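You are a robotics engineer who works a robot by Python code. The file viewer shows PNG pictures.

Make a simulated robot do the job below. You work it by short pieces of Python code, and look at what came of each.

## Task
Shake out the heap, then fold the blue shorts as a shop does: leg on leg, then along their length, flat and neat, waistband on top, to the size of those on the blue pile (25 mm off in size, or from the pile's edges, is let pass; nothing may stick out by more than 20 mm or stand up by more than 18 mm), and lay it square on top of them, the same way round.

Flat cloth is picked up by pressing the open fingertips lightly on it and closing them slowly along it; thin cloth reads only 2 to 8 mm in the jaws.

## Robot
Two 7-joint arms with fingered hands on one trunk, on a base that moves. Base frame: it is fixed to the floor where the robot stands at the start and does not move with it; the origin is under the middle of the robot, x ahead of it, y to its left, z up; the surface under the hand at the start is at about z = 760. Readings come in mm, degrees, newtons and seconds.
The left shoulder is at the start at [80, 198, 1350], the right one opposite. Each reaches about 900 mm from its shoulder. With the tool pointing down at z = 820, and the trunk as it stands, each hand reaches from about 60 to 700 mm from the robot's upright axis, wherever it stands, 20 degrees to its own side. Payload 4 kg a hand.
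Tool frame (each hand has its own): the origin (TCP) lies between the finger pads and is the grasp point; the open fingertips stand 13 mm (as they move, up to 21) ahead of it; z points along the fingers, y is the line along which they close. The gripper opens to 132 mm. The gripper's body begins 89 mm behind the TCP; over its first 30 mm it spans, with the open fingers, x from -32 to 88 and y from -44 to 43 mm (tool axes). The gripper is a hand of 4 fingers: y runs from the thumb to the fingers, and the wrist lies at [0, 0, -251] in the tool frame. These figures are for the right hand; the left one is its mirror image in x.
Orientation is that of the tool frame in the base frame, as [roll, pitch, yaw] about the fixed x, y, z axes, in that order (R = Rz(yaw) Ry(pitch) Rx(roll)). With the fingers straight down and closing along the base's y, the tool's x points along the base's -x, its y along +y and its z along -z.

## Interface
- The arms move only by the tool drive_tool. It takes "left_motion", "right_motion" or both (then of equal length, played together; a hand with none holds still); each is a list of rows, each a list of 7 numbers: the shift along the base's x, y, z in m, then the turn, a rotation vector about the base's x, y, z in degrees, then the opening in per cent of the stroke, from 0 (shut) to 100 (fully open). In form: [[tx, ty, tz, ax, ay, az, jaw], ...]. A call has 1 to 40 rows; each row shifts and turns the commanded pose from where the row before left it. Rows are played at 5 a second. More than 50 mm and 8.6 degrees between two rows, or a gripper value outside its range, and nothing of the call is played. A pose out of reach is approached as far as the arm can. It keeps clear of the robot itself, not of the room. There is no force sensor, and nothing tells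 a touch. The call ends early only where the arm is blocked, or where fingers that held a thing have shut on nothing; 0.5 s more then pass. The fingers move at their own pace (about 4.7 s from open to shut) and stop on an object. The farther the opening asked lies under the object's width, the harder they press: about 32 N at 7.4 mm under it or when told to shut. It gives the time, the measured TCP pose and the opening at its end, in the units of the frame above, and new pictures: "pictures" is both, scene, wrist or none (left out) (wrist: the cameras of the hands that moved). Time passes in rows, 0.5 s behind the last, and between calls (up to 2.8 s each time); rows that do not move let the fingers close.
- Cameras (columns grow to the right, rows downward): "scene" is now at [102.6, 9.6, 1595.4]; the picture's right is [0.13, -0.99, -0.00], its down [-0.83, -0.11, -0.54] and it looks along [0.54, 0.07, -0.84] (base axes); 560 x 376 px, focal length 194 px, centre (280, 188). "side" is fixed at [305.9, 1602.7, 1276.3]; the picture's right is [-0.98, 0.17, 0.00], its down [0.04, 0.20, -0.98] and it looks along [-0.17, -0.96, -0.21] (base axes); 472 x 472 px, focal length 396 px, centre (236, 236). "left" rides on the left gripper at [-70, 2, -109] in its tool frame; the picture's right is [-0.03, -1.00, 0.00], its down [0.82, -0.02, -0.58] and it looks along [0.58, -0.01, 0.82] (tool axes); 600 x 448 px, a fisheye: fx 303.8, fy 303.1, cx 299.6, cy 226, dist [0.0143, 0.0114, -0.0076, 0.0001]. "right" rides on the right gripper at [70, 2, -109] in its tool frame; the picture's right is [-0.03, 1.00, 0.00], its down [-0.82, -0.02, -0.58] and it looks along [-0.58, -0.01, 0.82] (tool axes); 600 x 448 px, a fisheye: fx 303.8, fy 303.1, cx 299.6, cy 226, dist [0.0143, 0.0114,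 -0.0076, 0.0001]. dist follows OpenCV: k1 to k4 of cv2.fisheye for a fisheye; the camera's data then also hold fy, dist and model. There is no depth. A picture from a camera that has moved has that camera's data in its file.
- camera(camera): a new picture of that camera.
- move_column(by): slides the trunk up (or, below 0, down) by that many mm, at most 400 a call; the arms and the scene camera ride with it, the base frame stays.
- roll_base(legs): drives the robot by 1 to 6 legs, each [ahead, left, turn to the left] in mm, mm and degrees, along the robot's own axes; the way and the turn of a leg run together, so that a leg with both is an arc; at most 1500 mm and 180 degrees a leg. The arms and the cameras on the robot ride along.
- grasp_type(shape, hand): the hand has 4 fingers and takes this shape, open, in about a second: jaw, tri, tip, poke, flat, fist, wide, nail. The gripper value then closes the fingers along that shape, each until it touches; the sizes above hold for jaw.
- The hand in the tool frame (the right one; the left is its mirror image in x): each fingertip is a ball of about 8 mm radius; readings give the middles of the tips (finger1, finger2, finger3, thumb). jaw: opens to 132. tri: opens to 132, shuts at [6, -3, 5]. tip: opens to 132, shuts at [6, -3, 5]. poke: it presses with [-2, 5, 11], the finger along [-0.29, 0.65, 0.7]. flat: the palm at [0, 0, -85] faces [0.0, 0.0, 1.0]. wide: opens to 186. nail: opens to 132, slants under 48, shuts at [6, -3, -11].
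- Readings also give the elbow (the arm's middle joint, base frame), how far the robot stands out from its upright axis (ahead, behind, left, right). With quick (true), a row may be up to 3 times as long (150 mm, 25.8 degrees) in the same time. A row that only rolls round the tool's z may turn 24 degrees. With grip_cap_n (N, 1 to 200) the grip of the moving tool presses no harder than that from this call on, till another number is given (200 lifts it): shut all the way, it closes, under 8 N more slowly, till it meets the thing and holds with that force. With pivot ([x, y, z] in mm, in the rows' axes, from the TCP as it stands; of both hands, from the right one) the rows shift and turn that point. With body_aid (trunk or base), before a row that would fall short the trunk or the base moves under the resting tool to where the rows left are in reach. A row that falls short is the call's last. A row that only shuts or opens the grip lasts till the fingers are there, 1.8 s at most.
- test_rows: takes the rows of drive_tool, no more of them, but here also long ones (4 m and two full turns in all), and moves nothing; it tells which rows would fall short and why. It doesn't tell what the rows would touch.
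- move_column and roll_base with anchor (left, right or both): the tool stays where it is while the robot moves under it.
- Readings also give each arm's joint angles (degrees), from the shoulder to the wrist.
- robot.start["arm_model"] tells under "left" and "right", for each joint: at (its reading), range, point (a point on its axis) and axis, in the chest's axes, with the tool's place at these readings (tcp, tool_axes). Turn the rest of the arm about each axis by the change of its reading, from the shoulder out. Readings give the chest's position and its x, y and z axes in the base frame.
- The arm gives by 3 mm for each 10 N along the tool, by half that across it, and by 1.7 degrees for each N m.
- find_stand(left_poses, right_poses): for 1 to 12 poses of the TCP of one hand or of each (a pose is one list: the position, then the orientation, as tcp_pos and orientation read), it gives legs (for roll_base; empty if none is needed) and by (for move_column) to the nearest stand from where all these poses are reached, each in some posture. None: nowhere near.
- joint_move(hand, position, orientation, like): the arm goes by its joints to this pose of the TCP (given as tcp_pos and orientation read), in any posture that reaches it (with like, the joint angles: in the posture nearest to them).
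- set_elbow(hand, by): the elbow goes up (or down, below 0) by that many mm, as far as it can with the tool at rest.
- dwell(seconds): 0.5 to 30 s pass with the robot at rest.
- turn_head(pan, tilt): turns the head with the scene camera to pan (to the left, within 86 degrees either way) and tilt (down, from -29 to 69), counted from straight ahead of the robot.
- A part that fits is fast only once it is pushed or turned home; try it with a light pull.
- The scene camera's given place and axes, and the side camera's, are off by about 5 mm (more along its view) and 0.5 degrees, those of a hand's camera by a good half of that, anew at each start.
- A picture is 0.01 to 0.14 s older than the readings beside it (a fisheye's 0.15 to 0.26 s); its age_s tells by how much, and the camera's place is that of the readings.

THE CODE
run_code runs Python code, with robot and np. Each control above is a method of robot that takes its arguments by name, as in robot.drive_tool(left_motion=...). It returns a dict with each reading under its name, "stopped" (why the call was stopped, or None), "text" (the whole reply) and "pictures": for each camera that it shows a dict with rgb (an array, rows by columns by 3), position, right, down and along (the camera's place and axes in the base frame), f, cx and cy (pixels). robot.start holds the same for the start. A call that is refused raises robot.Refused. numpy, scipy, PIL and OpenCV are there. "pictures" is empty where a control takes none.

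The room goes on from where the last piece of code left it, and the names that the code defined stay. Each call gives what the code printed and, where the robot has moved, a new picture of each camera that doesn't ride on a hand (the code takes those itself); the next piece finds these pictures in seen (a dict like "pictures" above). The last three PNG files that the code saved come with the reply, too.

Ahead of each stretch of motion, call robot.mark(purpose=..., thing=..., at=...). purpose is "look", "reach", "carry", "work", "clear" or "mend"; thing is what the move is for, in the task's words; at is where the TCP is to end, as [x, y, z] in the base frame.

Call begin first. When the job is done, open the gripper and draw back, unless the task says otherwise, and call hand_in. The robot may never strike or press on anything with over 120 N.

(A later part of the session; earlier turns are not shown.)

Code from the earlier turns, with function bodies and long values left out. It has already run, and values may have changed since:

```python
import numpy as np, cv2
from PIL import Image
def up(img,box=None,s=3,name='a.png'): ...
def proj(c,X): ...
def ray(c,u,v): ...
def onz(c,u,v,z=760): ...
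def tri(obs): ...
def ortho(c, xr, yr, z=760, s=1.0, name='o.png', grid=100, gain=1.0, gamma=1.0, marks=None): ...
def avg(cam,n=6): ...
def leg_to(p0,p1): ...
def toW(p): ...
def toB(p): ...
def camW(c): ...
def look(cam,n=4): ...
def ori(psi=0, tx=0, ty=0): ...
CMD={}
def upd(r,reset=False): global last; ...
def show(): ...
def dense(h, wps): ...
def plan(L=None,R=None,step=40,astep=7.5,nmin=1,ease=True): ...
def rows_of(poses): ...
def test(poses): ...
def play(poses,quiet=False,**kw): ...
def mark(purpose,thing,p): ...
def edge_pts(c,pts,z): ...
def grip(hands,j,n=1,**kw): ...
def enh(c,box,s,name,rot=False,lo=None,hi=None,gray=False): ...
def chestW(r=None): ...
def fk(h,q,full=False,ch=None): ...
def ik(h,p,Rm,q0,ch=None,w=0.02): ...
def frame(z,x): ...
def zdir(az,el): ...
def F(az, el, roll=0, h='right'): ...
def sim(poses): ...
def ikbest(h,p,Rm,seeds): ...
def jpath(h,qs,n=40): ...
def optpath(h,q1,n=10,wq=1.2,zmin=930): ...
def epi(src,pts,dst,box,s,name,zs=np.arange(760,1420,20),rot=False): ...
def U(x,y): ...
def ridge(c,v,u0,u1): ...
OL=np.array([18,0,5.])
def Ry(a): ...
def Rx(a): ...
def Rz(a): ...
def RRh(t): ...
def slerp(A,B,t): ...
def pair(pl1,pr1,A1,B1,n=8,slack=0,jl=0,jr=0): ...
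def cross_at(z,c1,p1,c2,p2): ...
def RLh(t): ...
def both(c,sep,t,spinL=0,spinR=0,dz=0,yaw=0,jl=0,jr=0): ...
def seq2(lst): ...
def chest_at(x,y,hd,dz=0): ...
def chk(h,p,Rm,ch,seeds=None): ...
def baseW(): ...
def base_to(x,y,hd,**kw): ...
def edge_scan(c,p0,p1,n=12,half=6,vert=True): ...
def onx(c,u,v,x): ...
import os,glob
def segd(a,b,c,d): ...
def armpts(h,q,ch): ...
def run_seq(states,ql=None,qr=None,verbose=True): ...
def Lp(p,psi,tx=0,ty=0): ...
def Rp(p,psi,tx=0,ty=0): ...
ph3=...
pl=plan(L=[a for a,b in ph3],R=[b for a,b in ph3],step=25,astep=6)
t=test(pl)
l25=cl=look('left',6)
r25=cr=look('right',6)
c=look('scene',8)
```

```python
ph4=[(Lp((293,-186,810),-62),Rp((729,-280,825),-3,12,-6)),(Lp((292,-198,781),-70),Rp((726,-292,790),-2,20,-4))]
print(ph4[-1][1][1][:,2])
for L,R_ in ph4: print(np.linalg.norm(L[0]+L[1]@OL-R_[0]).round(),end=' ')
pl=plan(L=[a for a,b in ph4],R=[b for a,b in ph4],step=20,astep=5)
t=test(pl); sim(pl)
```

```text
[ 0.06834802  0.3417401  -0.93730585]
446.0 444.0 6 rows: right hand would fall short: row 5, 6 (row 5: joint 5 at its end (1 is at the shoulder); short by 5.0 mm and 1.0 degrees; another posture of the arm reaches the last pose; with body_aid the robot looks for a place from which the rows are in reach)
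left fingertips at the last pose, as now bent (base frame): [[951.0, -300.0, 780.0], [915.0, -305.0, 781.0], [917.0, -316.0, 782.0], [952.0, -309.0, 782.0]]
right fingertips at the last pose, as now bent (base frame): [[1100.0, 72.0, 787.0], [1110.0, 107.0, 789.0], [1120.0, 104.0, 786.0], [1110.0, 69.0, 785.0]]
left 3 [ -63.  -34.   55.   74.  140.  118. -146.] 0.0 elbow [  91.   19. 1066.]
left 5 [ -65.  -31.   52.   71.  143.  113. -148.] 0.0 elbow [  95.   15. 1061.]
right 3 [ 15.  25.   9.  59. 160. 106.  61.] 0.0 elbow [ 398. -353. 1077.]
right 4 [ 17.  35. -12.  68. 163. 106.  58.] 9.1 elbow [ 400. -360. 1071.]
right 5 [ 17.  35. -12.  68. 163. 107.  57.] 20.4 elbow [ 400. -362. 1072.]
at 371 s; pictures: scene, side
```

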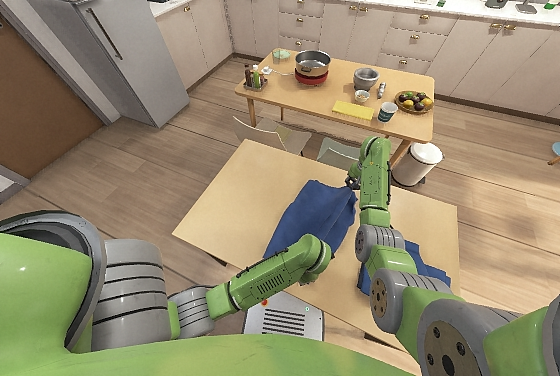

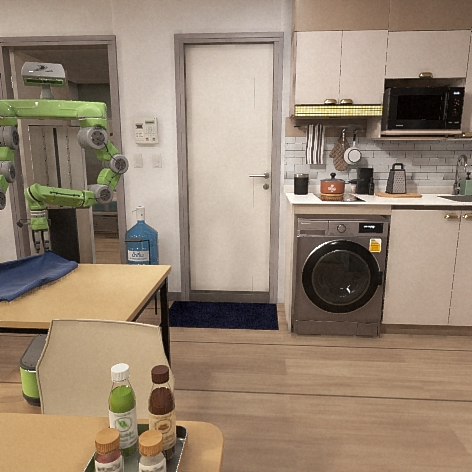

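```python
ph4=[(Lp((293,-186,810),-62),Rp((729,-280,825),-3,9,-6)),(Lp((292,-198,782),-70),Rp((725,-292,790),-2,11,-4))]
pl=plan(L=[a for a,b in ph4],R=[b for a,b in ph4],step=20,astep=5)
t=test(pl)
if 'every row' in t['text']:
    r=play(pl)
    c=look('scene',4);l26=cl=look('left',3);r26=cr=look('right',3)
    Image.fromarray(np.hstack([cl['rgb'][::-1,::-1],cr['rgb'][::-1,::-1]]).astype(np.uint8)).resize((1800,672),Image.BICUBIC).save('lr.png')
    ortho(c,(200,900),(-420,130),764,1.5,'o1.png',50,1.0)
```

```text
6 rows: every row is in reach
left fingertips at the last pose, as now bent (base frame): [[951.0, -300.0, 781.0], [915.0, -305.0, 781.0], [917.0, -316.0, 782.0], [952.0, -309.0, 783.0]]
right fingertips at the last pose, as now bent (base frame): [[1101.0, 71.0, 786.0], [1110.0, 106.0, 789.0], [1120.0, 103.0, 787.0], [1110.0, 68.0, 786.0]]
left p [ 297.7 -217.2  787.6] cmd [ 298.2 -214.9  787. ] z [-0. -0. -1.] y [ 0.94  0.34 -0.  ] open 0.0 q [-65.3, -31.3, 52.3, 71.7, 143.0, 113.0, -148.2] elb [  94.   14. 1061.]
right p [ 724.9 -293.3  790.4] cmd [ 725. -292.  790.] z [ 0.07  0.19 -0.98] y [0.03 0.98 0.2 ] open 4.9 q [14.5, 27.0, 6.8, 55.2, 159.5, 101.9, 61.8] elb [ 401. -352. 1079.]
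clock 375.4 stopped None trunk [-758.0, 82.0]
  > left joints allow a turn about the tool's z of: [20.0, -320.0]
  > right joints allow a turn about the tool's z of: [110.0, -230.0]
at 376 s; pictures: scene, side, lr.png, o1.png
```

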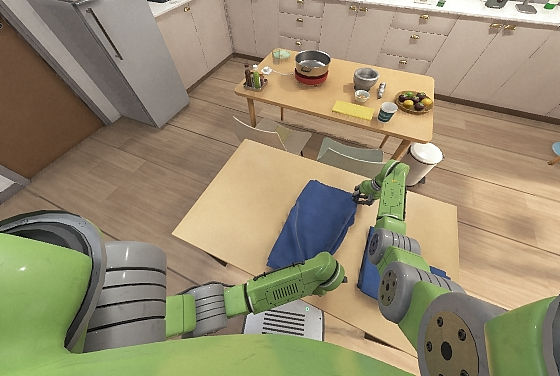

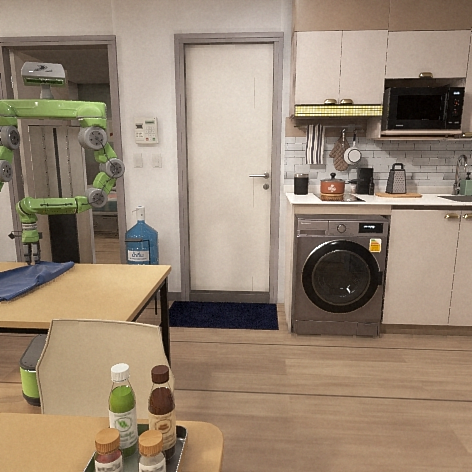

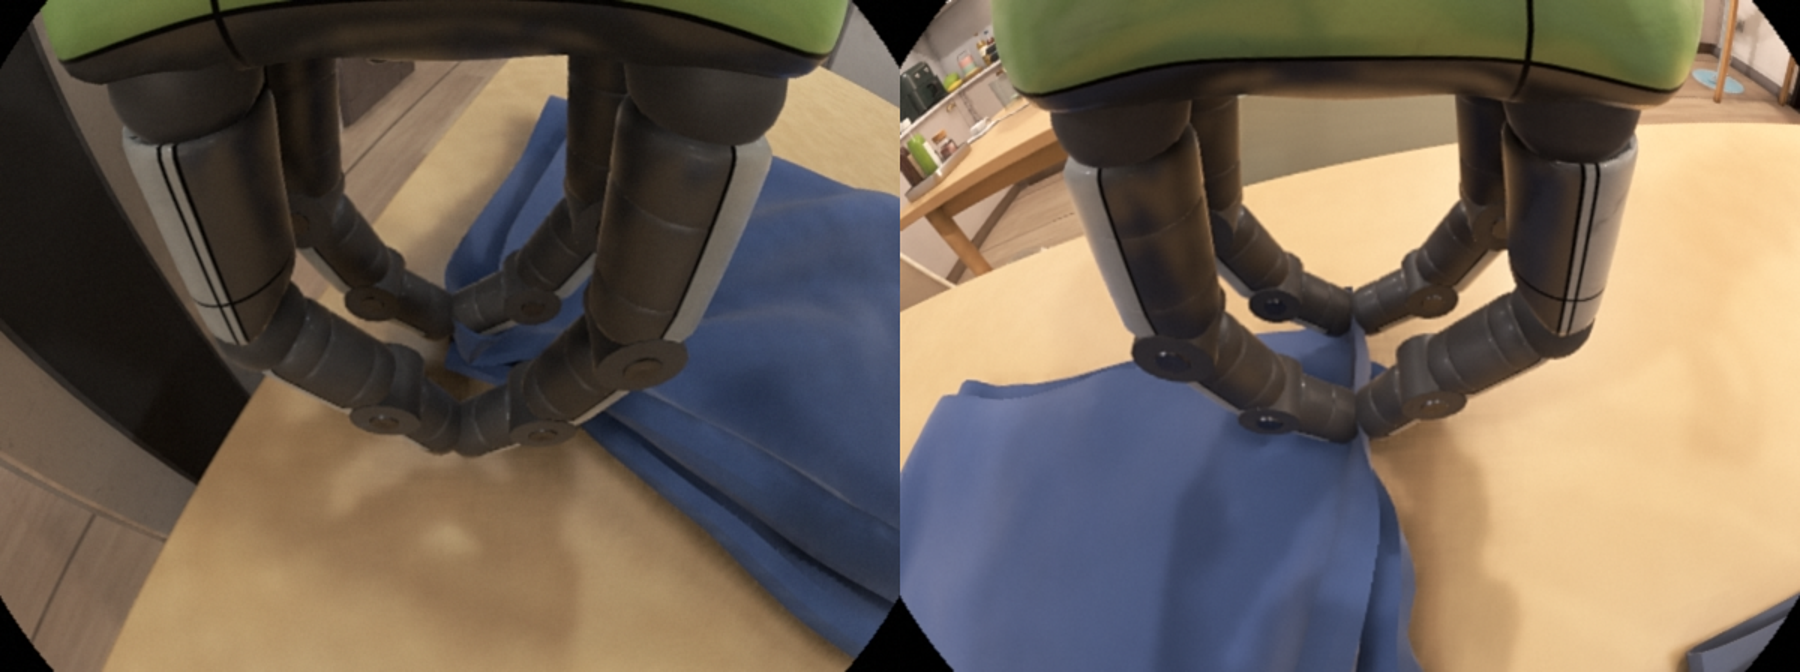

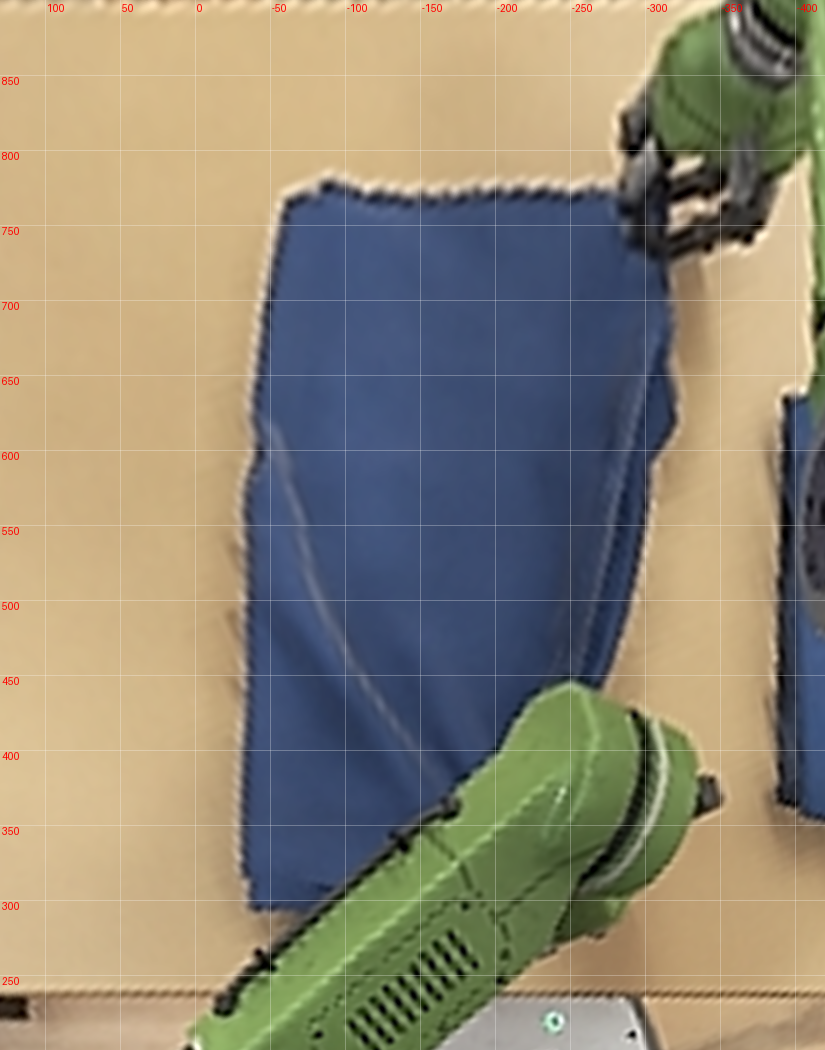

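```python
mark('clear','blue shorts, folded leg on leg',(700,-300,870))
L0_,R0_=CMD['left'],CMD['right']
r=grip(['left','right'],20,1,quiet=True)
pl=plan(L=[(L0_['p']+[-4,0,25],L0_['R'],24),(L0_['p']+[-4,25,85],ori(-50),32)],R=[(R0_['p']+[0,-8,25],R0_['R'],24),((690,-295,875),ori(-2,3,-3),32)],step=28)
t=test(pl); r=play(pl)
s27=c=look('scene',4);l27=cl=look('left',3);r27=cr=look('right',3)
Image.fromarray(np.hstack([cl['rgb'][::-1,::-1],cr['rgb'][::-1,::-1]]).astype(np.uint8)).resize((1800,672),Image.BICUBIC).save('lr.png')
ortho(c,(200,900),(-420,130),764,1.5,'o1.png',50,1.0)
```

```text
5 rows: every row is in reach
left fingertips at the last pose, as now bent (base frame): [[915.0, -281.0, 868.0], [882.0, -294.0, 868.0], [902.0, -335.0, 867.0], [935.0, -318.0, 867.0]]
right fingertips at the last pose, as now bent (base frame): [[1078.0, 41.0, 871.0], [1087.0, 76.0, 873.0], [1130.0, 64.0, 870.0], [1120.0, 29.0, 868.0]]
left p [ 294.2 -191.4  873. ] cmd [ 294.2 -189.9  872. ] z [-0. -0. -1.] y [ 0.77  0.64 -0.  ] open 40.6 q [-62.5, -41.6, 65.0, 81.1, 131.9, 131.8, -142.2] elb [  81.   28. 1083.]
right p [ 688.9 -295.7  875.5] cmd [ 690. -295.  875.] z [ 0.05  0.06 -1.  ] y [0.03 1.   0.06] open 42.7 q [10.5, 14.7, 22.2, 70.0, 136.1, 129.9, 51.9] elb [ 373. -342. 1073.]
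clock 379.2 stopped None trunk [-758.0, 82.0]
  > left joints allow a turn about the tool's z of: [40.0, -340.0]
  > right joints allow a turn about the tool's z of: [120.0, -230.0]
at 379 s; pictures: scene, side, lr.png, o1.png
```

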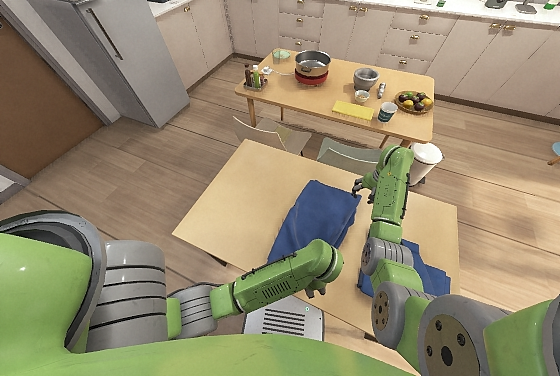

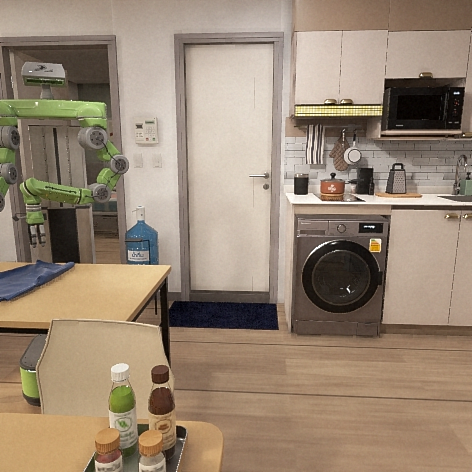

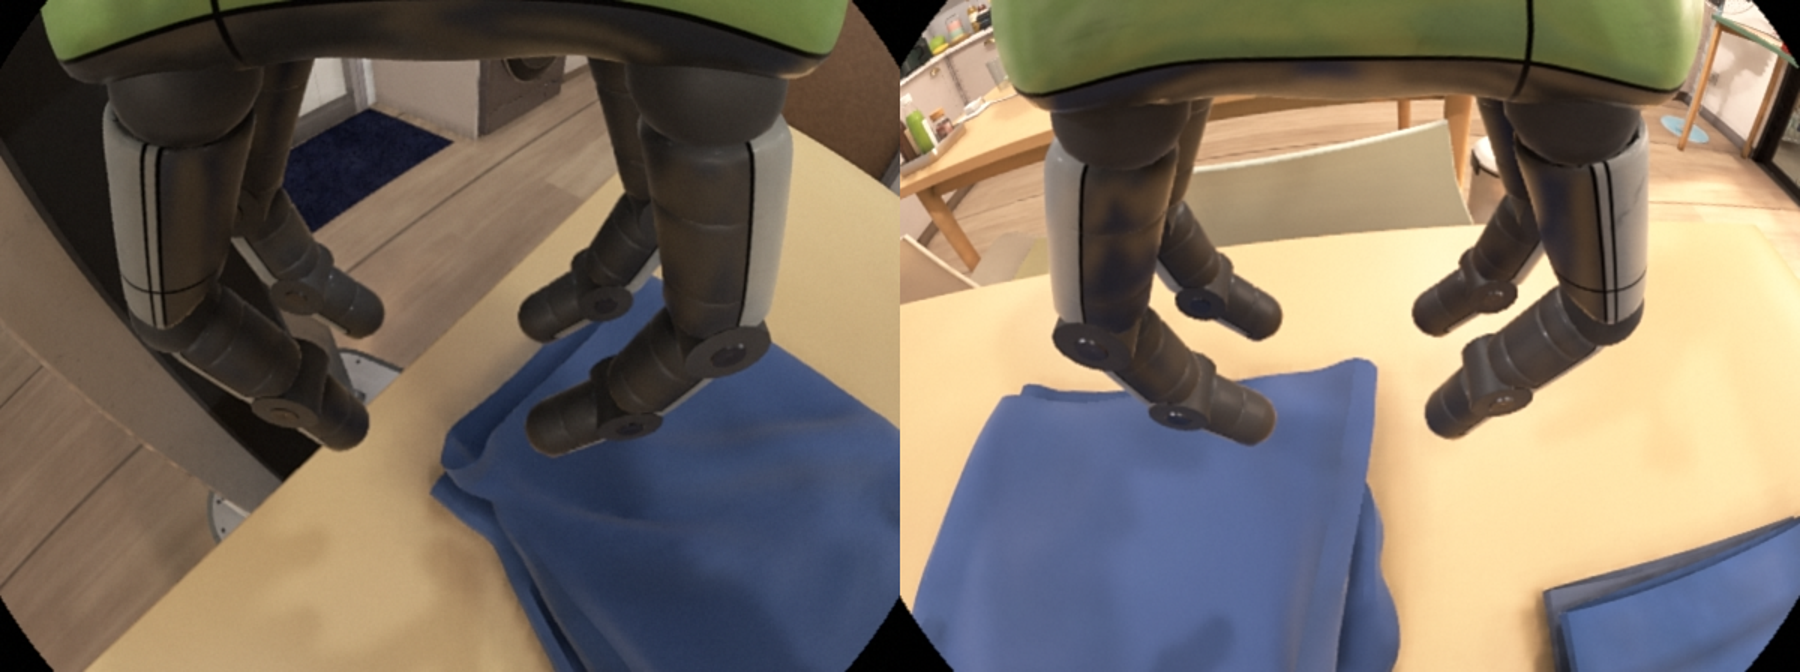

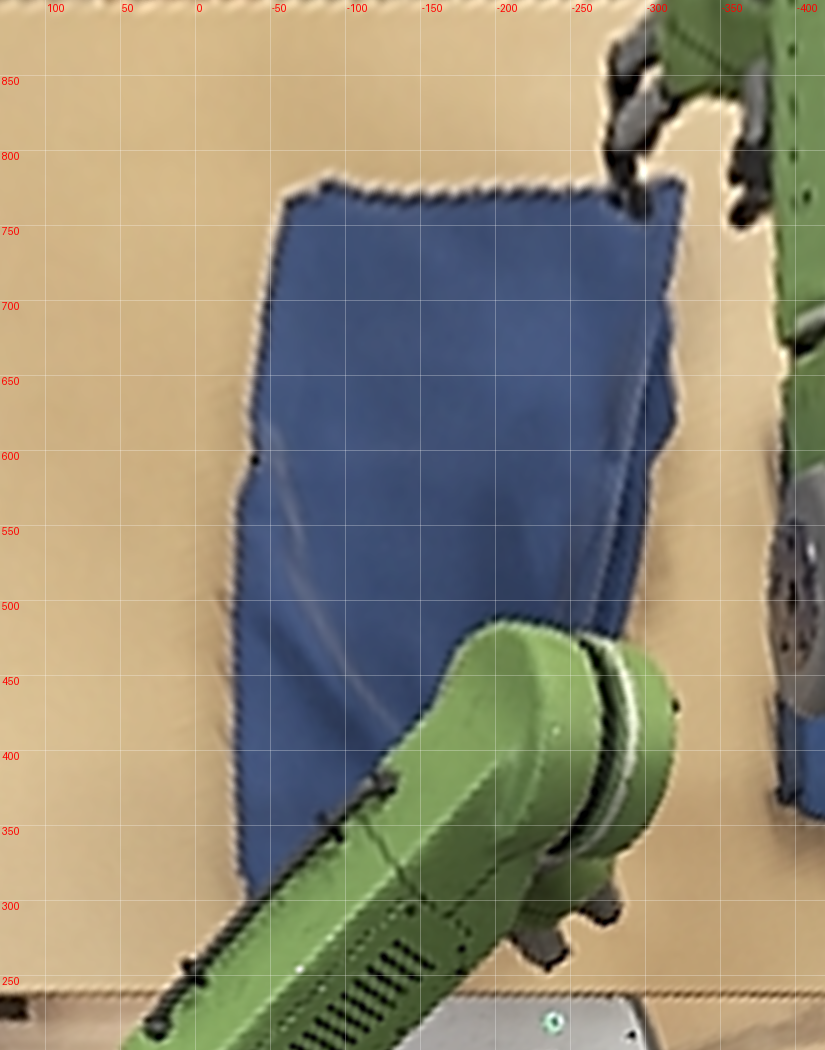

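```python
l27=cl=look('left',8);r27=cr=look('right',6)
enh(cl,(120,0,340,280),4.5,'l.png',rot=True)
ortho(cl,(250,480),(-280,0),770,3.6,'o2.png',50,gamma=.6,gain=1.2)
ortho(cr,(560,800),(-350,0),770,3,'o3.png',50,gamma=.9)
```

```text
at 379 s; pictures: l.png, o2.png, o3.png
```

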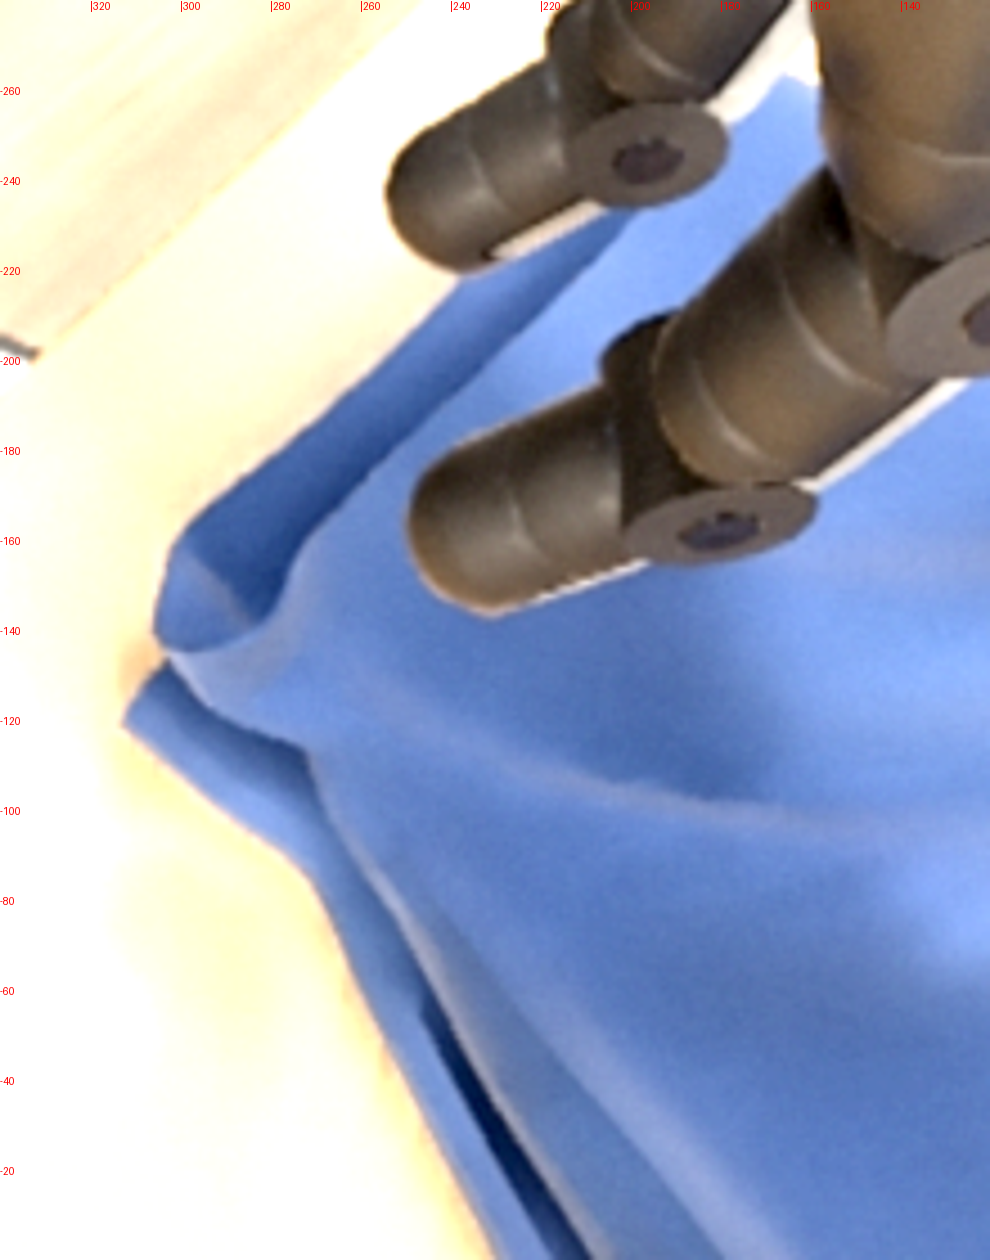

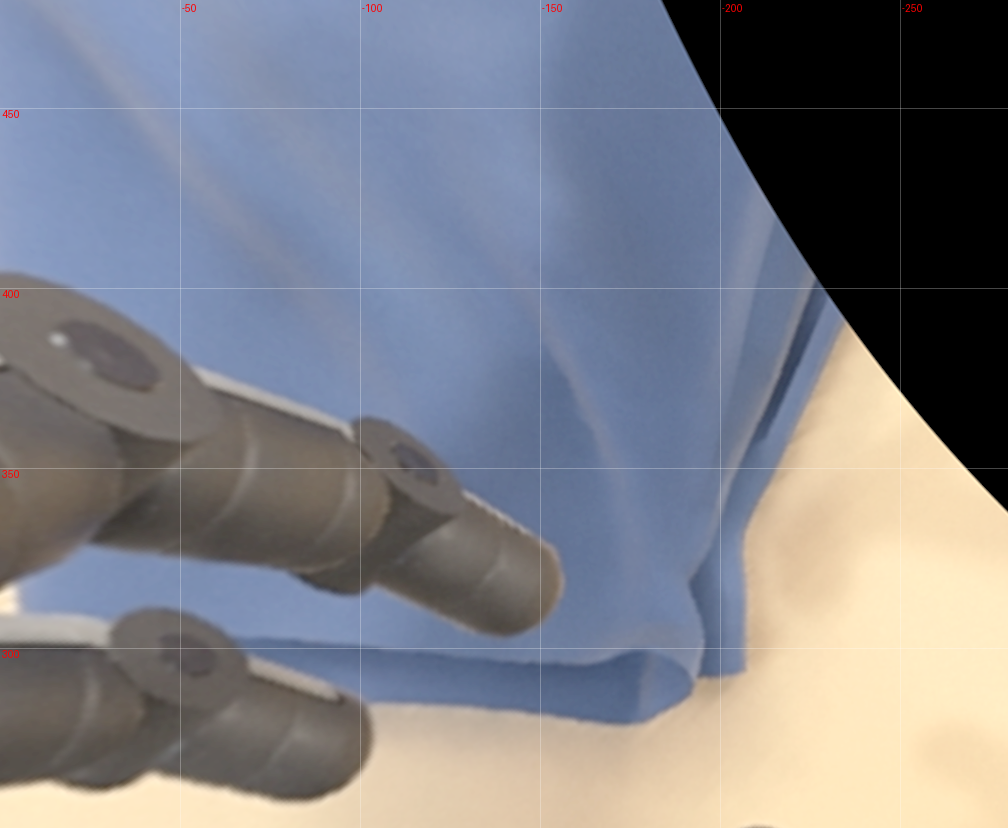

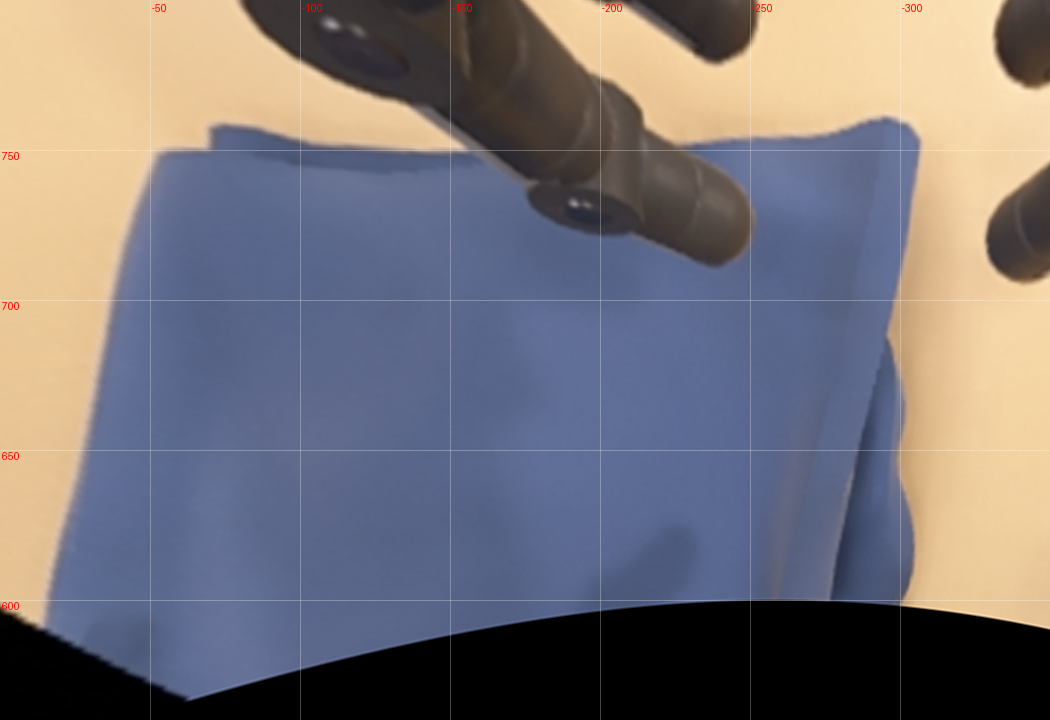

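```python
def fold2(yl=-45,yr=-178,x0=296,x1=808):
    pts=[(x0,774,4),(x0+8,800,4),(x0+60,880,8),(x0+150,960,15),(555,1005,22),(665,965,25),(755,880,25),(x1,790,22)]
    return [((np.array([x,yl,z],float),RLh(t),0),(np.array([x,yr,z],float),RLh(t),0)) for x,z,t in pts]
print(np.allclose(RRh(0),ori(90)))
for b1 in [(115,-112,0,0),(140,-112,0,0)]:
    print(b1)
    run_seq([(b1,L,R_) for L,R_ in fold2()],[-40,-45,40,100,145,105,-60],[40,-45,40,100,145,105,-60])
```

```text
True
(115, -112, 0, 0)
[ 115 -112    0    0] L [296 -45 774] [-57 -49  30 108 144 104  25] e0 ws361 | R [ 296 -178  774] [-57 -49  30 107 144 104  25] e0 | gap 133
[ 115 -112    0    0] L [304 -45 800] [-55 -51  34 110 141 110  19] e0 ws340 | R [ 304 -178  800] [-55 -51  34 110 141 110  19] e0 | gap 133
[ 115 -112    0    0] L [356 -45 880] [-46 -55  49 112 131 124   1] e0 ws287 | R [ 356 -178  880] [-46 -55  49 112 131 124   2] e0 | gap 133
[ 115 -112    0    0] L [446 -45 960] [-35 -53  66 104 122 133 -17] e0 ws272 | R [ 446 -178  960] [-35 -53  66 104 122 133 -17] e0 | gap 133
[ 115 -112    0    0] L [ 555  -45 1005] [-26 -37  71  90 123 131 -26] e0 ws318 | R [ 555 -178 1005] [-26 -36  71  90 123 131 -25] e0 | gap 133
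[ 115 -112    0    0] L [665 -45 965] [-20 -14  57  74 134 114 -20] e0 ws418 | R [ 665 -178  965] [-20 -14  57  74 134 114 -20] e0 | gap 133
[ 115 -112    0    0] L [755 -45 880] [-16   8  37  55 146  91 -11] e0 ws532 | R [ 755 -178  880] [-16   8  37  55 146  91 -10] e0 | gap 133
[ 115 -112    0    0] L [808 -45 790] [-14  36  10  31 156  66  -1] e0 ws628 | R [ 808 -178  790] [-14  37  10  30 156  65  -1] e0 | gap 133
(140, -112, 0, 0)
[ 140 -112    0    0] L [296 -45 774] [-66 -51  29 109 144 104  33] e0 ws356 | R [ 296 -178  774] [-66 -51  29 109 144 104  33] e0 | gap 133
[ 140 -112    0    0] L [304 -45 800] [-63 -53  32 112 141 109  28] e0 ws334 | R [ 304 -178  800] [-63 -53  32 112 141 109  28] e0 | gap 133
[ 140 -112    0    0] L [356 -45 880] [-52 -58  48 115 131 123   8] e0 ws276 | R [ 356 -178  880] [-52 -58  48 115 131 123   8] e0 | gap 133
[ 140 -112    0    0] L [446 -45 960] [-39 -58  66 108 122 131 -12] e0 ws255 | R [ 446 -178  960] [-39 -58  66 107 122 132 -12] e0 | gap 133
[ 140 -112    0    0] L [ 555  -45 1005] [-28 -43  73  93 122 130 -23] e0 ws297 | R [ 555 -178 1005] [-29 -43  73  93 122 130 -23] e0 | gap 133
[ 140 -112    0    0] L [665 -45 965] [-21 -21  60  77 134 114 -19] e0 ws397 | R [ 665 -178  965] [-21 -21  60  77 133 114 -19] e0 | gap 133
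[ 140 -112    0    0] L [755 -45 880] [-17   1  42  59 145  92 -11] e0 ws510 | R [ 755 -178  880] [-17   1  42  59 145  92 -10] e0 | gap 133
[ 140 -112    0    0] L [808 -45 790] [-15  25  19  37 154  71  -3] e0 ws607 | R [ 808 -178  790] [-15  26  19  37 154  71  -3] e0 | gap 133
at 379 s; pictures: none, as the robot has not moved
```

```python
mark('reach','blue shorts, both waistband corners',(296,-172,775))
r=base_to(135,-112,0)
```

```text
leg [ 80.   71.2 -16.5] -> [ 1.388e+02 -1.100e+02 -1.000e-01]
left p [ 354.5 -173.8  872.4] cmd [ 354.5 -173.8  872.4] z [-0. -0. -1.] y [ 0.92  0.4  -0.  ] open 40.6 q [-62.7, -41.7, 64.8, 81.4, 131.9, 131.5, -141.9] elb [ 212.   98. 1083.]
right p [ 704.3 -386.4  875.5] cmd [ 704.3 -386.4  875.5] z [ 0.06  0.04 -1.  ] y [0.32 0.95 0.06] open 42.7 q [10.6, 14.8, 22.2, 69.8, 136.0, 130.1, 51.7] elb [ 388. -340. 1074.]
clock 381.2 stopped None trunk [-758.0, 82.0]
at 381 s; pictures: scene, side
```

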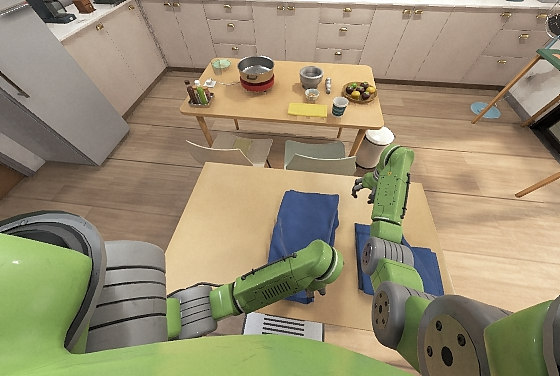

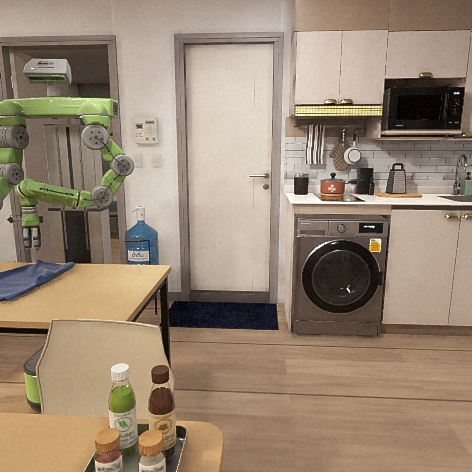

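```python
pl=plan(L=[((335,-70,875),ori(10),40),((300,-45,850),ori(90),45)],R=[((520,-300,880),ori(35),40),((300,-175,850),ori(90),45)],step=42,astep=8)
t=test(pl); sim(pl)
if 'every row' in t['text']:
    r=play(pl)
    s28=c=look('scene',4);l28=cl=look('left',5);r28=cr=look('right',5)
    Image.fromarray(np.hstack([cl['rgb'][::-1,::-1],cr['rgb'][::-1,::-1]]).astype(np.uint8)).resize((1800,672),Image.BICUBIC).save('lr.png')
    ortho(c,(200,900),(-420,130),766,1.5,'o1.png',50,1.0)
    a=ortho(cl,(230,480),(-150,40),770,3.2,None,50,gamma=.7);b=ortho(cr,(230,480),(-260,-70),770,3.2,None,50,gamma=.8)
    ortho(cl,(230,480),(-150,40),770,3.2,'a.png',50,gamma=.7);ortho(cr,(230,480),(-260,-70),770,3.2,'b.png',50,gamma=.8)
    Image.fromarray(np.hstack([np.array(Image.open('a.png')),np.array(Image.open('b.png'))])).save('o2.png'); os.remove('a.png');os.remove('b.png')
```

```text
21 rows: every row is in reach
left fingertips at the last pose, as now bent (base frame): [[743.0, -291.0, 846.0], [778.0, -299.0, 846.0], [792.0, -243.0, 846.0], [756.0, -234.0, 845.0]]
right fingertips at the last pose, as now bent (base frame): [[905.0, -330.0, 846.0], [870.0, -322.0, 846.0], [883.0, -266.0, 846.0], [918.0, -274.0, 846.0]]
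left 3 [ -60.  -47.   61.   92.  131.  133. -118.] 0.0 elbow [ 196.  127. 1079.]
left 7 [-56. -52.  55. 103. 130. 134. -91.] 0.0 elbow [ 172.  159. 1079.]
left 11 [-54. -53.  47. 112. 131. 133. -61.] 0.0 elbow [ 152.  181. 1077.]
left 15 [-56. -51.  39. 117. 132. 131. -27.] 0.0 elbow [ 146.  197. 1072.]
left 19 [-58. -50.  31. 122. 134. 129.   8.] 0.0 elbow [ 141.  214. 1070.]
left 20 [-59. -50.  30. 123. 134. 129.  13.] 0.0 elbow [ 141.  216. 1070.]
right 3 [  8.  -1.  32.  79. 129. 139.  29.] 0.0 elbow [ 333. -324. 1055.]
right 7 [  2. -19.  43.  89. 123. 145.   8.] 0.0 elbow [ 264. -311. 1050.]
right 11 [ -7. -36.  46. 101. 124. 143.  -4.] 0.0 elbow [ 187. -313. 1053.]
right 15 [-24. -47.  40. 114. 130. 135.  -2.] 0.0 elbow [ 120. -353. 1063.]
right 19 [-55. -51.  33. 121. 134. 128.  11.] 0.0 elbow [ 133. -430. 1072.]
right 20 [-59. -51.  32. 121. 134. 128.  13.] 0.0 elbow [ 143. -437. 1072.]
left p [299.8 -45.2 850.9] cmd [300. -45. 850.] z [-0.  0. -1.] y [-1.  0.  0.] open 58.1 q [-58.0, -49.2, 29.3, 122.9, 133.4, 129.5, 11.3] elb [ 139.  214. 1069.]
right p [ 299.5 -175.1  851.4] cmd [ 300. -175.  850.] z [-0. -0. -1.] y [-1.  0.  0.] open 58.4 q [-58.3, -49.9, 31.3, 121.5, 133.5, 129.4, 11.8] elb [ 140. -434. 1070.]
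clock 386.6 stopped None trunk [-758.0, 82.0]
  > left joints allow a turn about the tool's z of: [190.0, -160.0]
  > right joints allow a turn about the tool's z of: [160.0, -190.0]
at 387 s; pictures: scene, side, lr.png, o1.png, o2.png
```

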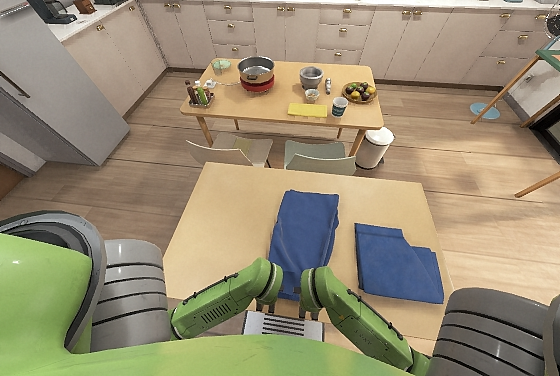

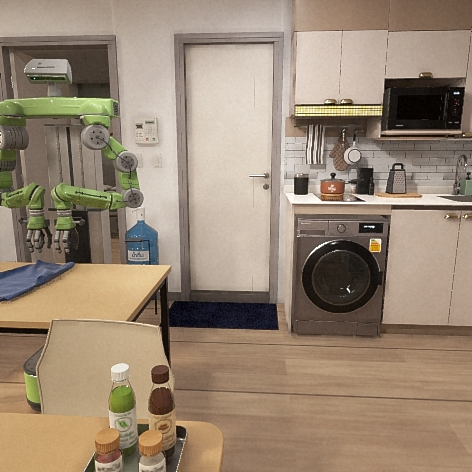

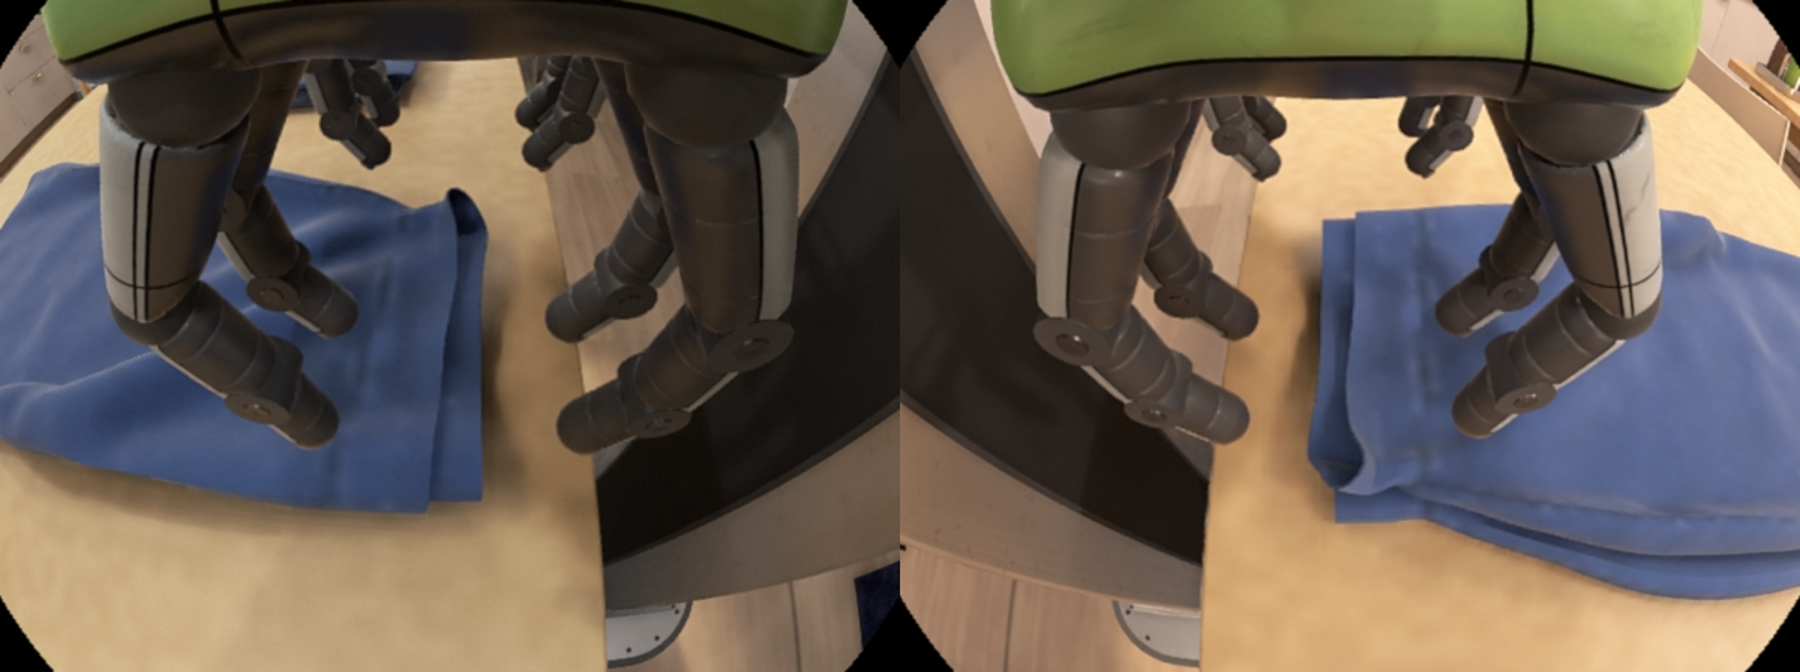

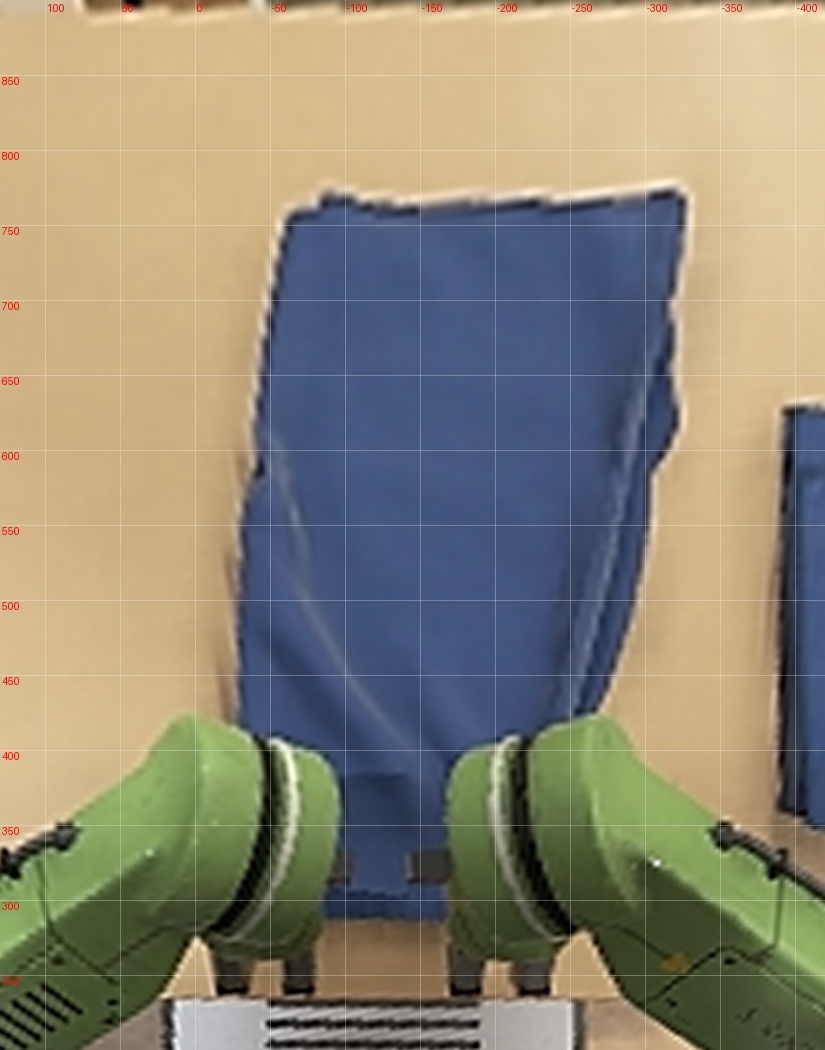

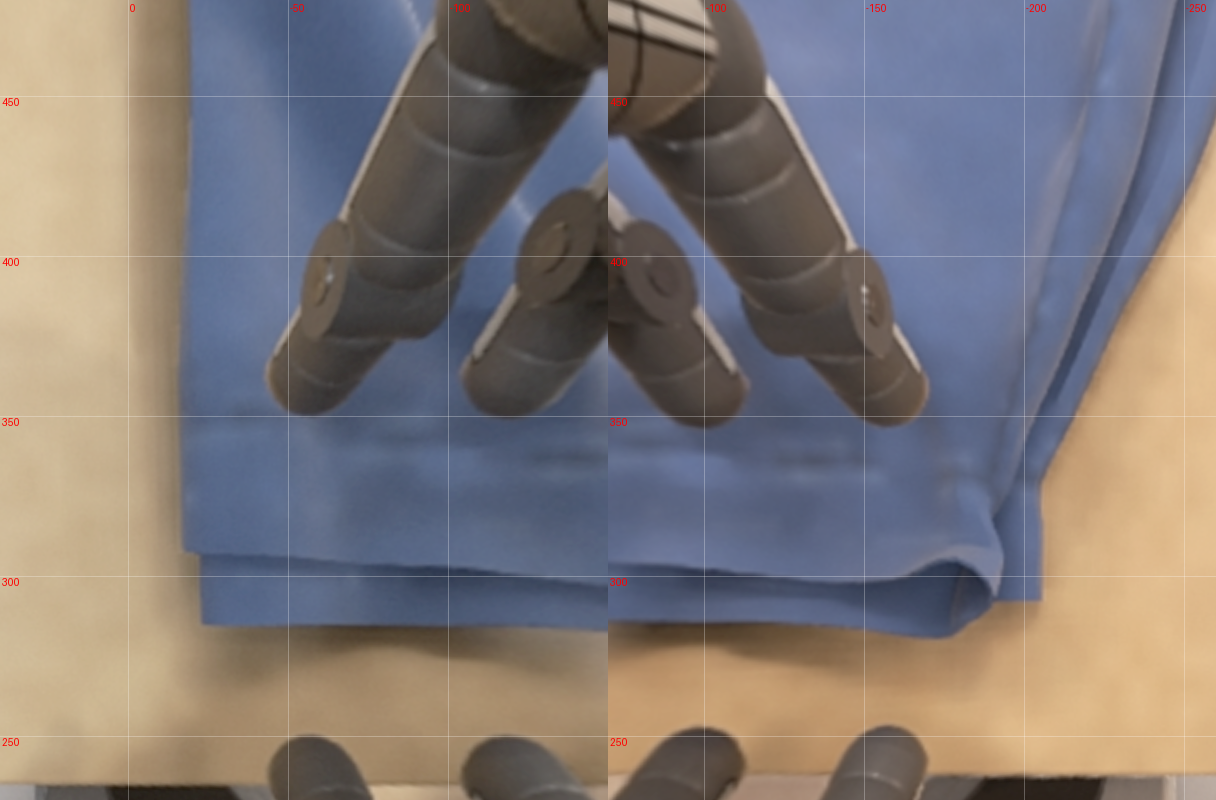

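```python
A=RLh(7)
pl=plan(L=[((305,-43,805),A,38),((305,-43,786),A,38)],R=[((301,-172,805),A,38),((301,-172,786),A,38)],step=16)
for z in (779,775):
    pl['left'].append((np.array([305,-43,z],float),A,38)); pl['right'].append((np.array([301,-172,z],float),A,38))
t=test(pl)
if 'every row' in t['text']:
    r=play(pl)
    cl=look('left',3);cr=look('right',3)
    Image.fromarray(np.hstack([cl['rgb'][::-1,::-1],cr['rgb'][::-1,::-1]]).astype(np.uint8)).resize((1800,672),Image.BICUBIC).save('lr.png')
    print([l for l in last['text'].split('\n') if 'tip' in l])
```

```text
8 rows: every row is in reach
left fingertips at the last pose, as now bent (base frame): [[741.0, -292.0, 766.0], [776.0, -301.0, 766.0], [793.0, -230.0, 775.0], [757.0, -221.0, 775.0]]
right fingertips at the last pose, as now bent (base frame): [[900.0, -336.0, 767.0], [865.0, -327.0, 767.0], [883.0, -256.0, 775.0], [918.0, -264.0, 775.0]]
left p [304.1 -43.3 777.8] cmd [305. -43. 775.] z [ 0.12 -0.   -0.99] y [-0.99  0.   -0.12] open 50.0 q [-66.2, -44.3, 16.7, 117.6, 140.4, 105.8, 32.8] elb [ 152.  235. 1063.]
right p [ 300.  -171.8  777.6] cmd [ 301. -172.  775.] z [ 0.12  0.   -0.99] y [-0.99  0.   -0.12] open 49.7 q [-68.8, -44.4, 18.2, 116.3, 140.1, 106.0, 35.3] elb [ 160. -457. 1063.]
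clock 388.6 stopped None trunk [-758.0, 82.0]
  > left joints allow a turn about the tool's z of: [210.0, -140.0]
  > right joints allow a turn about the tool's z of: [130.0, -210.0]
['left_fingertips: [[-17.6, 32.5, 5.5], [17.8, 31.8, 5.2], [18.5, -33.2, 5.0], [-18.9, -32.7, 4.9]]', 'right_fingertips: [[18.0, 33.1, 4.8], [-17.7, 32.2, 5.2], [-18.0, -32.1, 4.7], [18.1, -33.0, 5.1]]']
at 389 s; pictures: scene, side, lr.png
```

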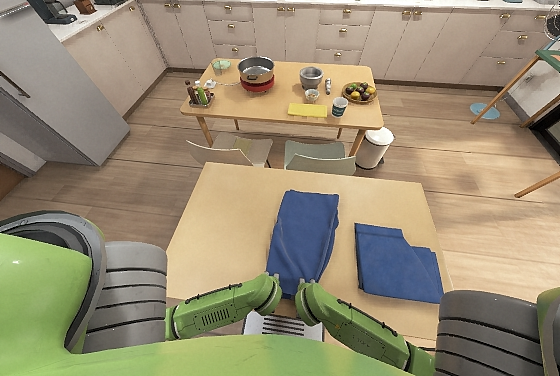

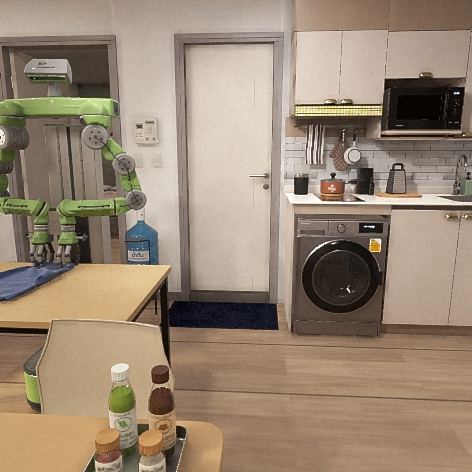

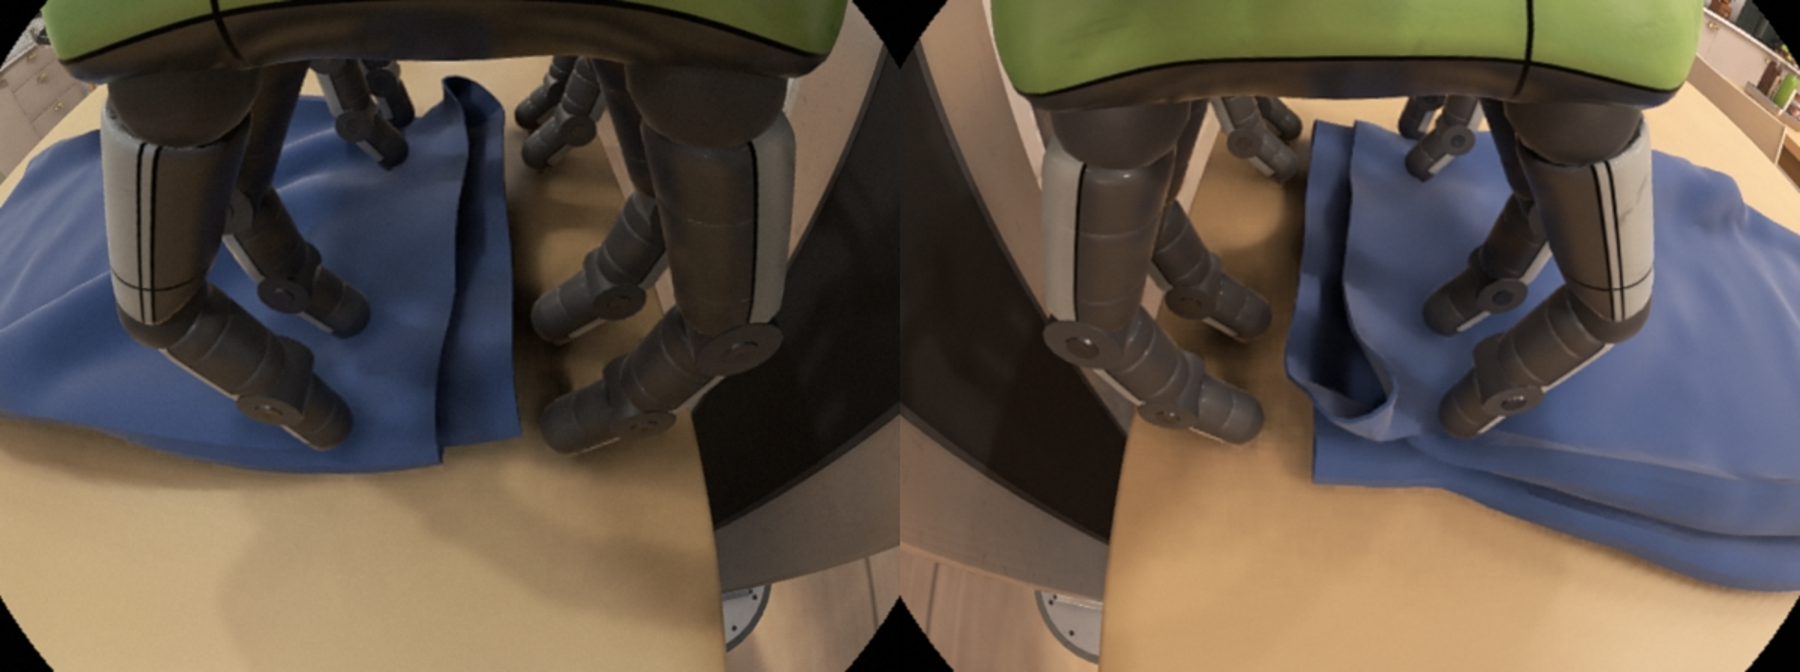

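```python
n=9
pl={'left':[],'right':[]}
for i in range(1,n+1):
    t_=i/n
    pl['left'].append((np.array([305+21*t_,-43,775-2.5*t_]),A,38*(1-t_)))
    pl['right'].append((np.array([301+21*t_,-172,775-2.5*t_]),A,38*(1-t_)))
for h in pl: pl[h].append(pl[h][-1])
r=play(pl)
cl=look('left',3);cr=look('right',3)
Image.fromarray(np.hstack([cl['rgb'][::-1,::-1],cr['rgb'][::-1,::-1]]).astype(np.uint8)).resize((1800,672),Image.BICUBIC).save('lr.png')
print([l for l in last['text'].split('\n') if 'tip' in l])
```

```text
left p [325.2 -44.  775.3] cmd [326.  -43.  772.5] z [ 0.12 -0.   -0.99] y [-0.99  0.   -0.12] open 11.5 q [-59.0, -42.9, 17.2, 116.1, 141.2, 104.7, 26.1] elb [ 139.  219. 1059.]
right p [ 320.8 -171.5  776.4] cmd [ 322.  -172.   772.5] z [ 0.12  0.01 -0.99] y [-0.99  0.   -0.12] open 15.4 q [-61.5, -43.2, 18.8, 115.0, 140.9, 105.3, 28.4] elb [ 145. -441. 1058.]
clock 391.0 stopped None trunk [-758.0, 82.0]
  > left joints allow a turn about the tool's z of: [200.0, -140.0]
  > right joints allow a turn about the tool's z of: [140.0, -200.0]
['left_fingertips: [[-18.1, 5.2, 1.4], [17.5, 9.1, 1.9], [17.9, -8.5, 1.8], [-18.2, -5.5, 1.2]]', 'right_fingertips: [[17.8, 6.0, 0.0], [-18.4, 8.8, 1.8], [-18.3, -8.5, 0.3], [17.9, -9.9, 3.2]]']
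at 391 s; pictures: scene, side, lr.png
```

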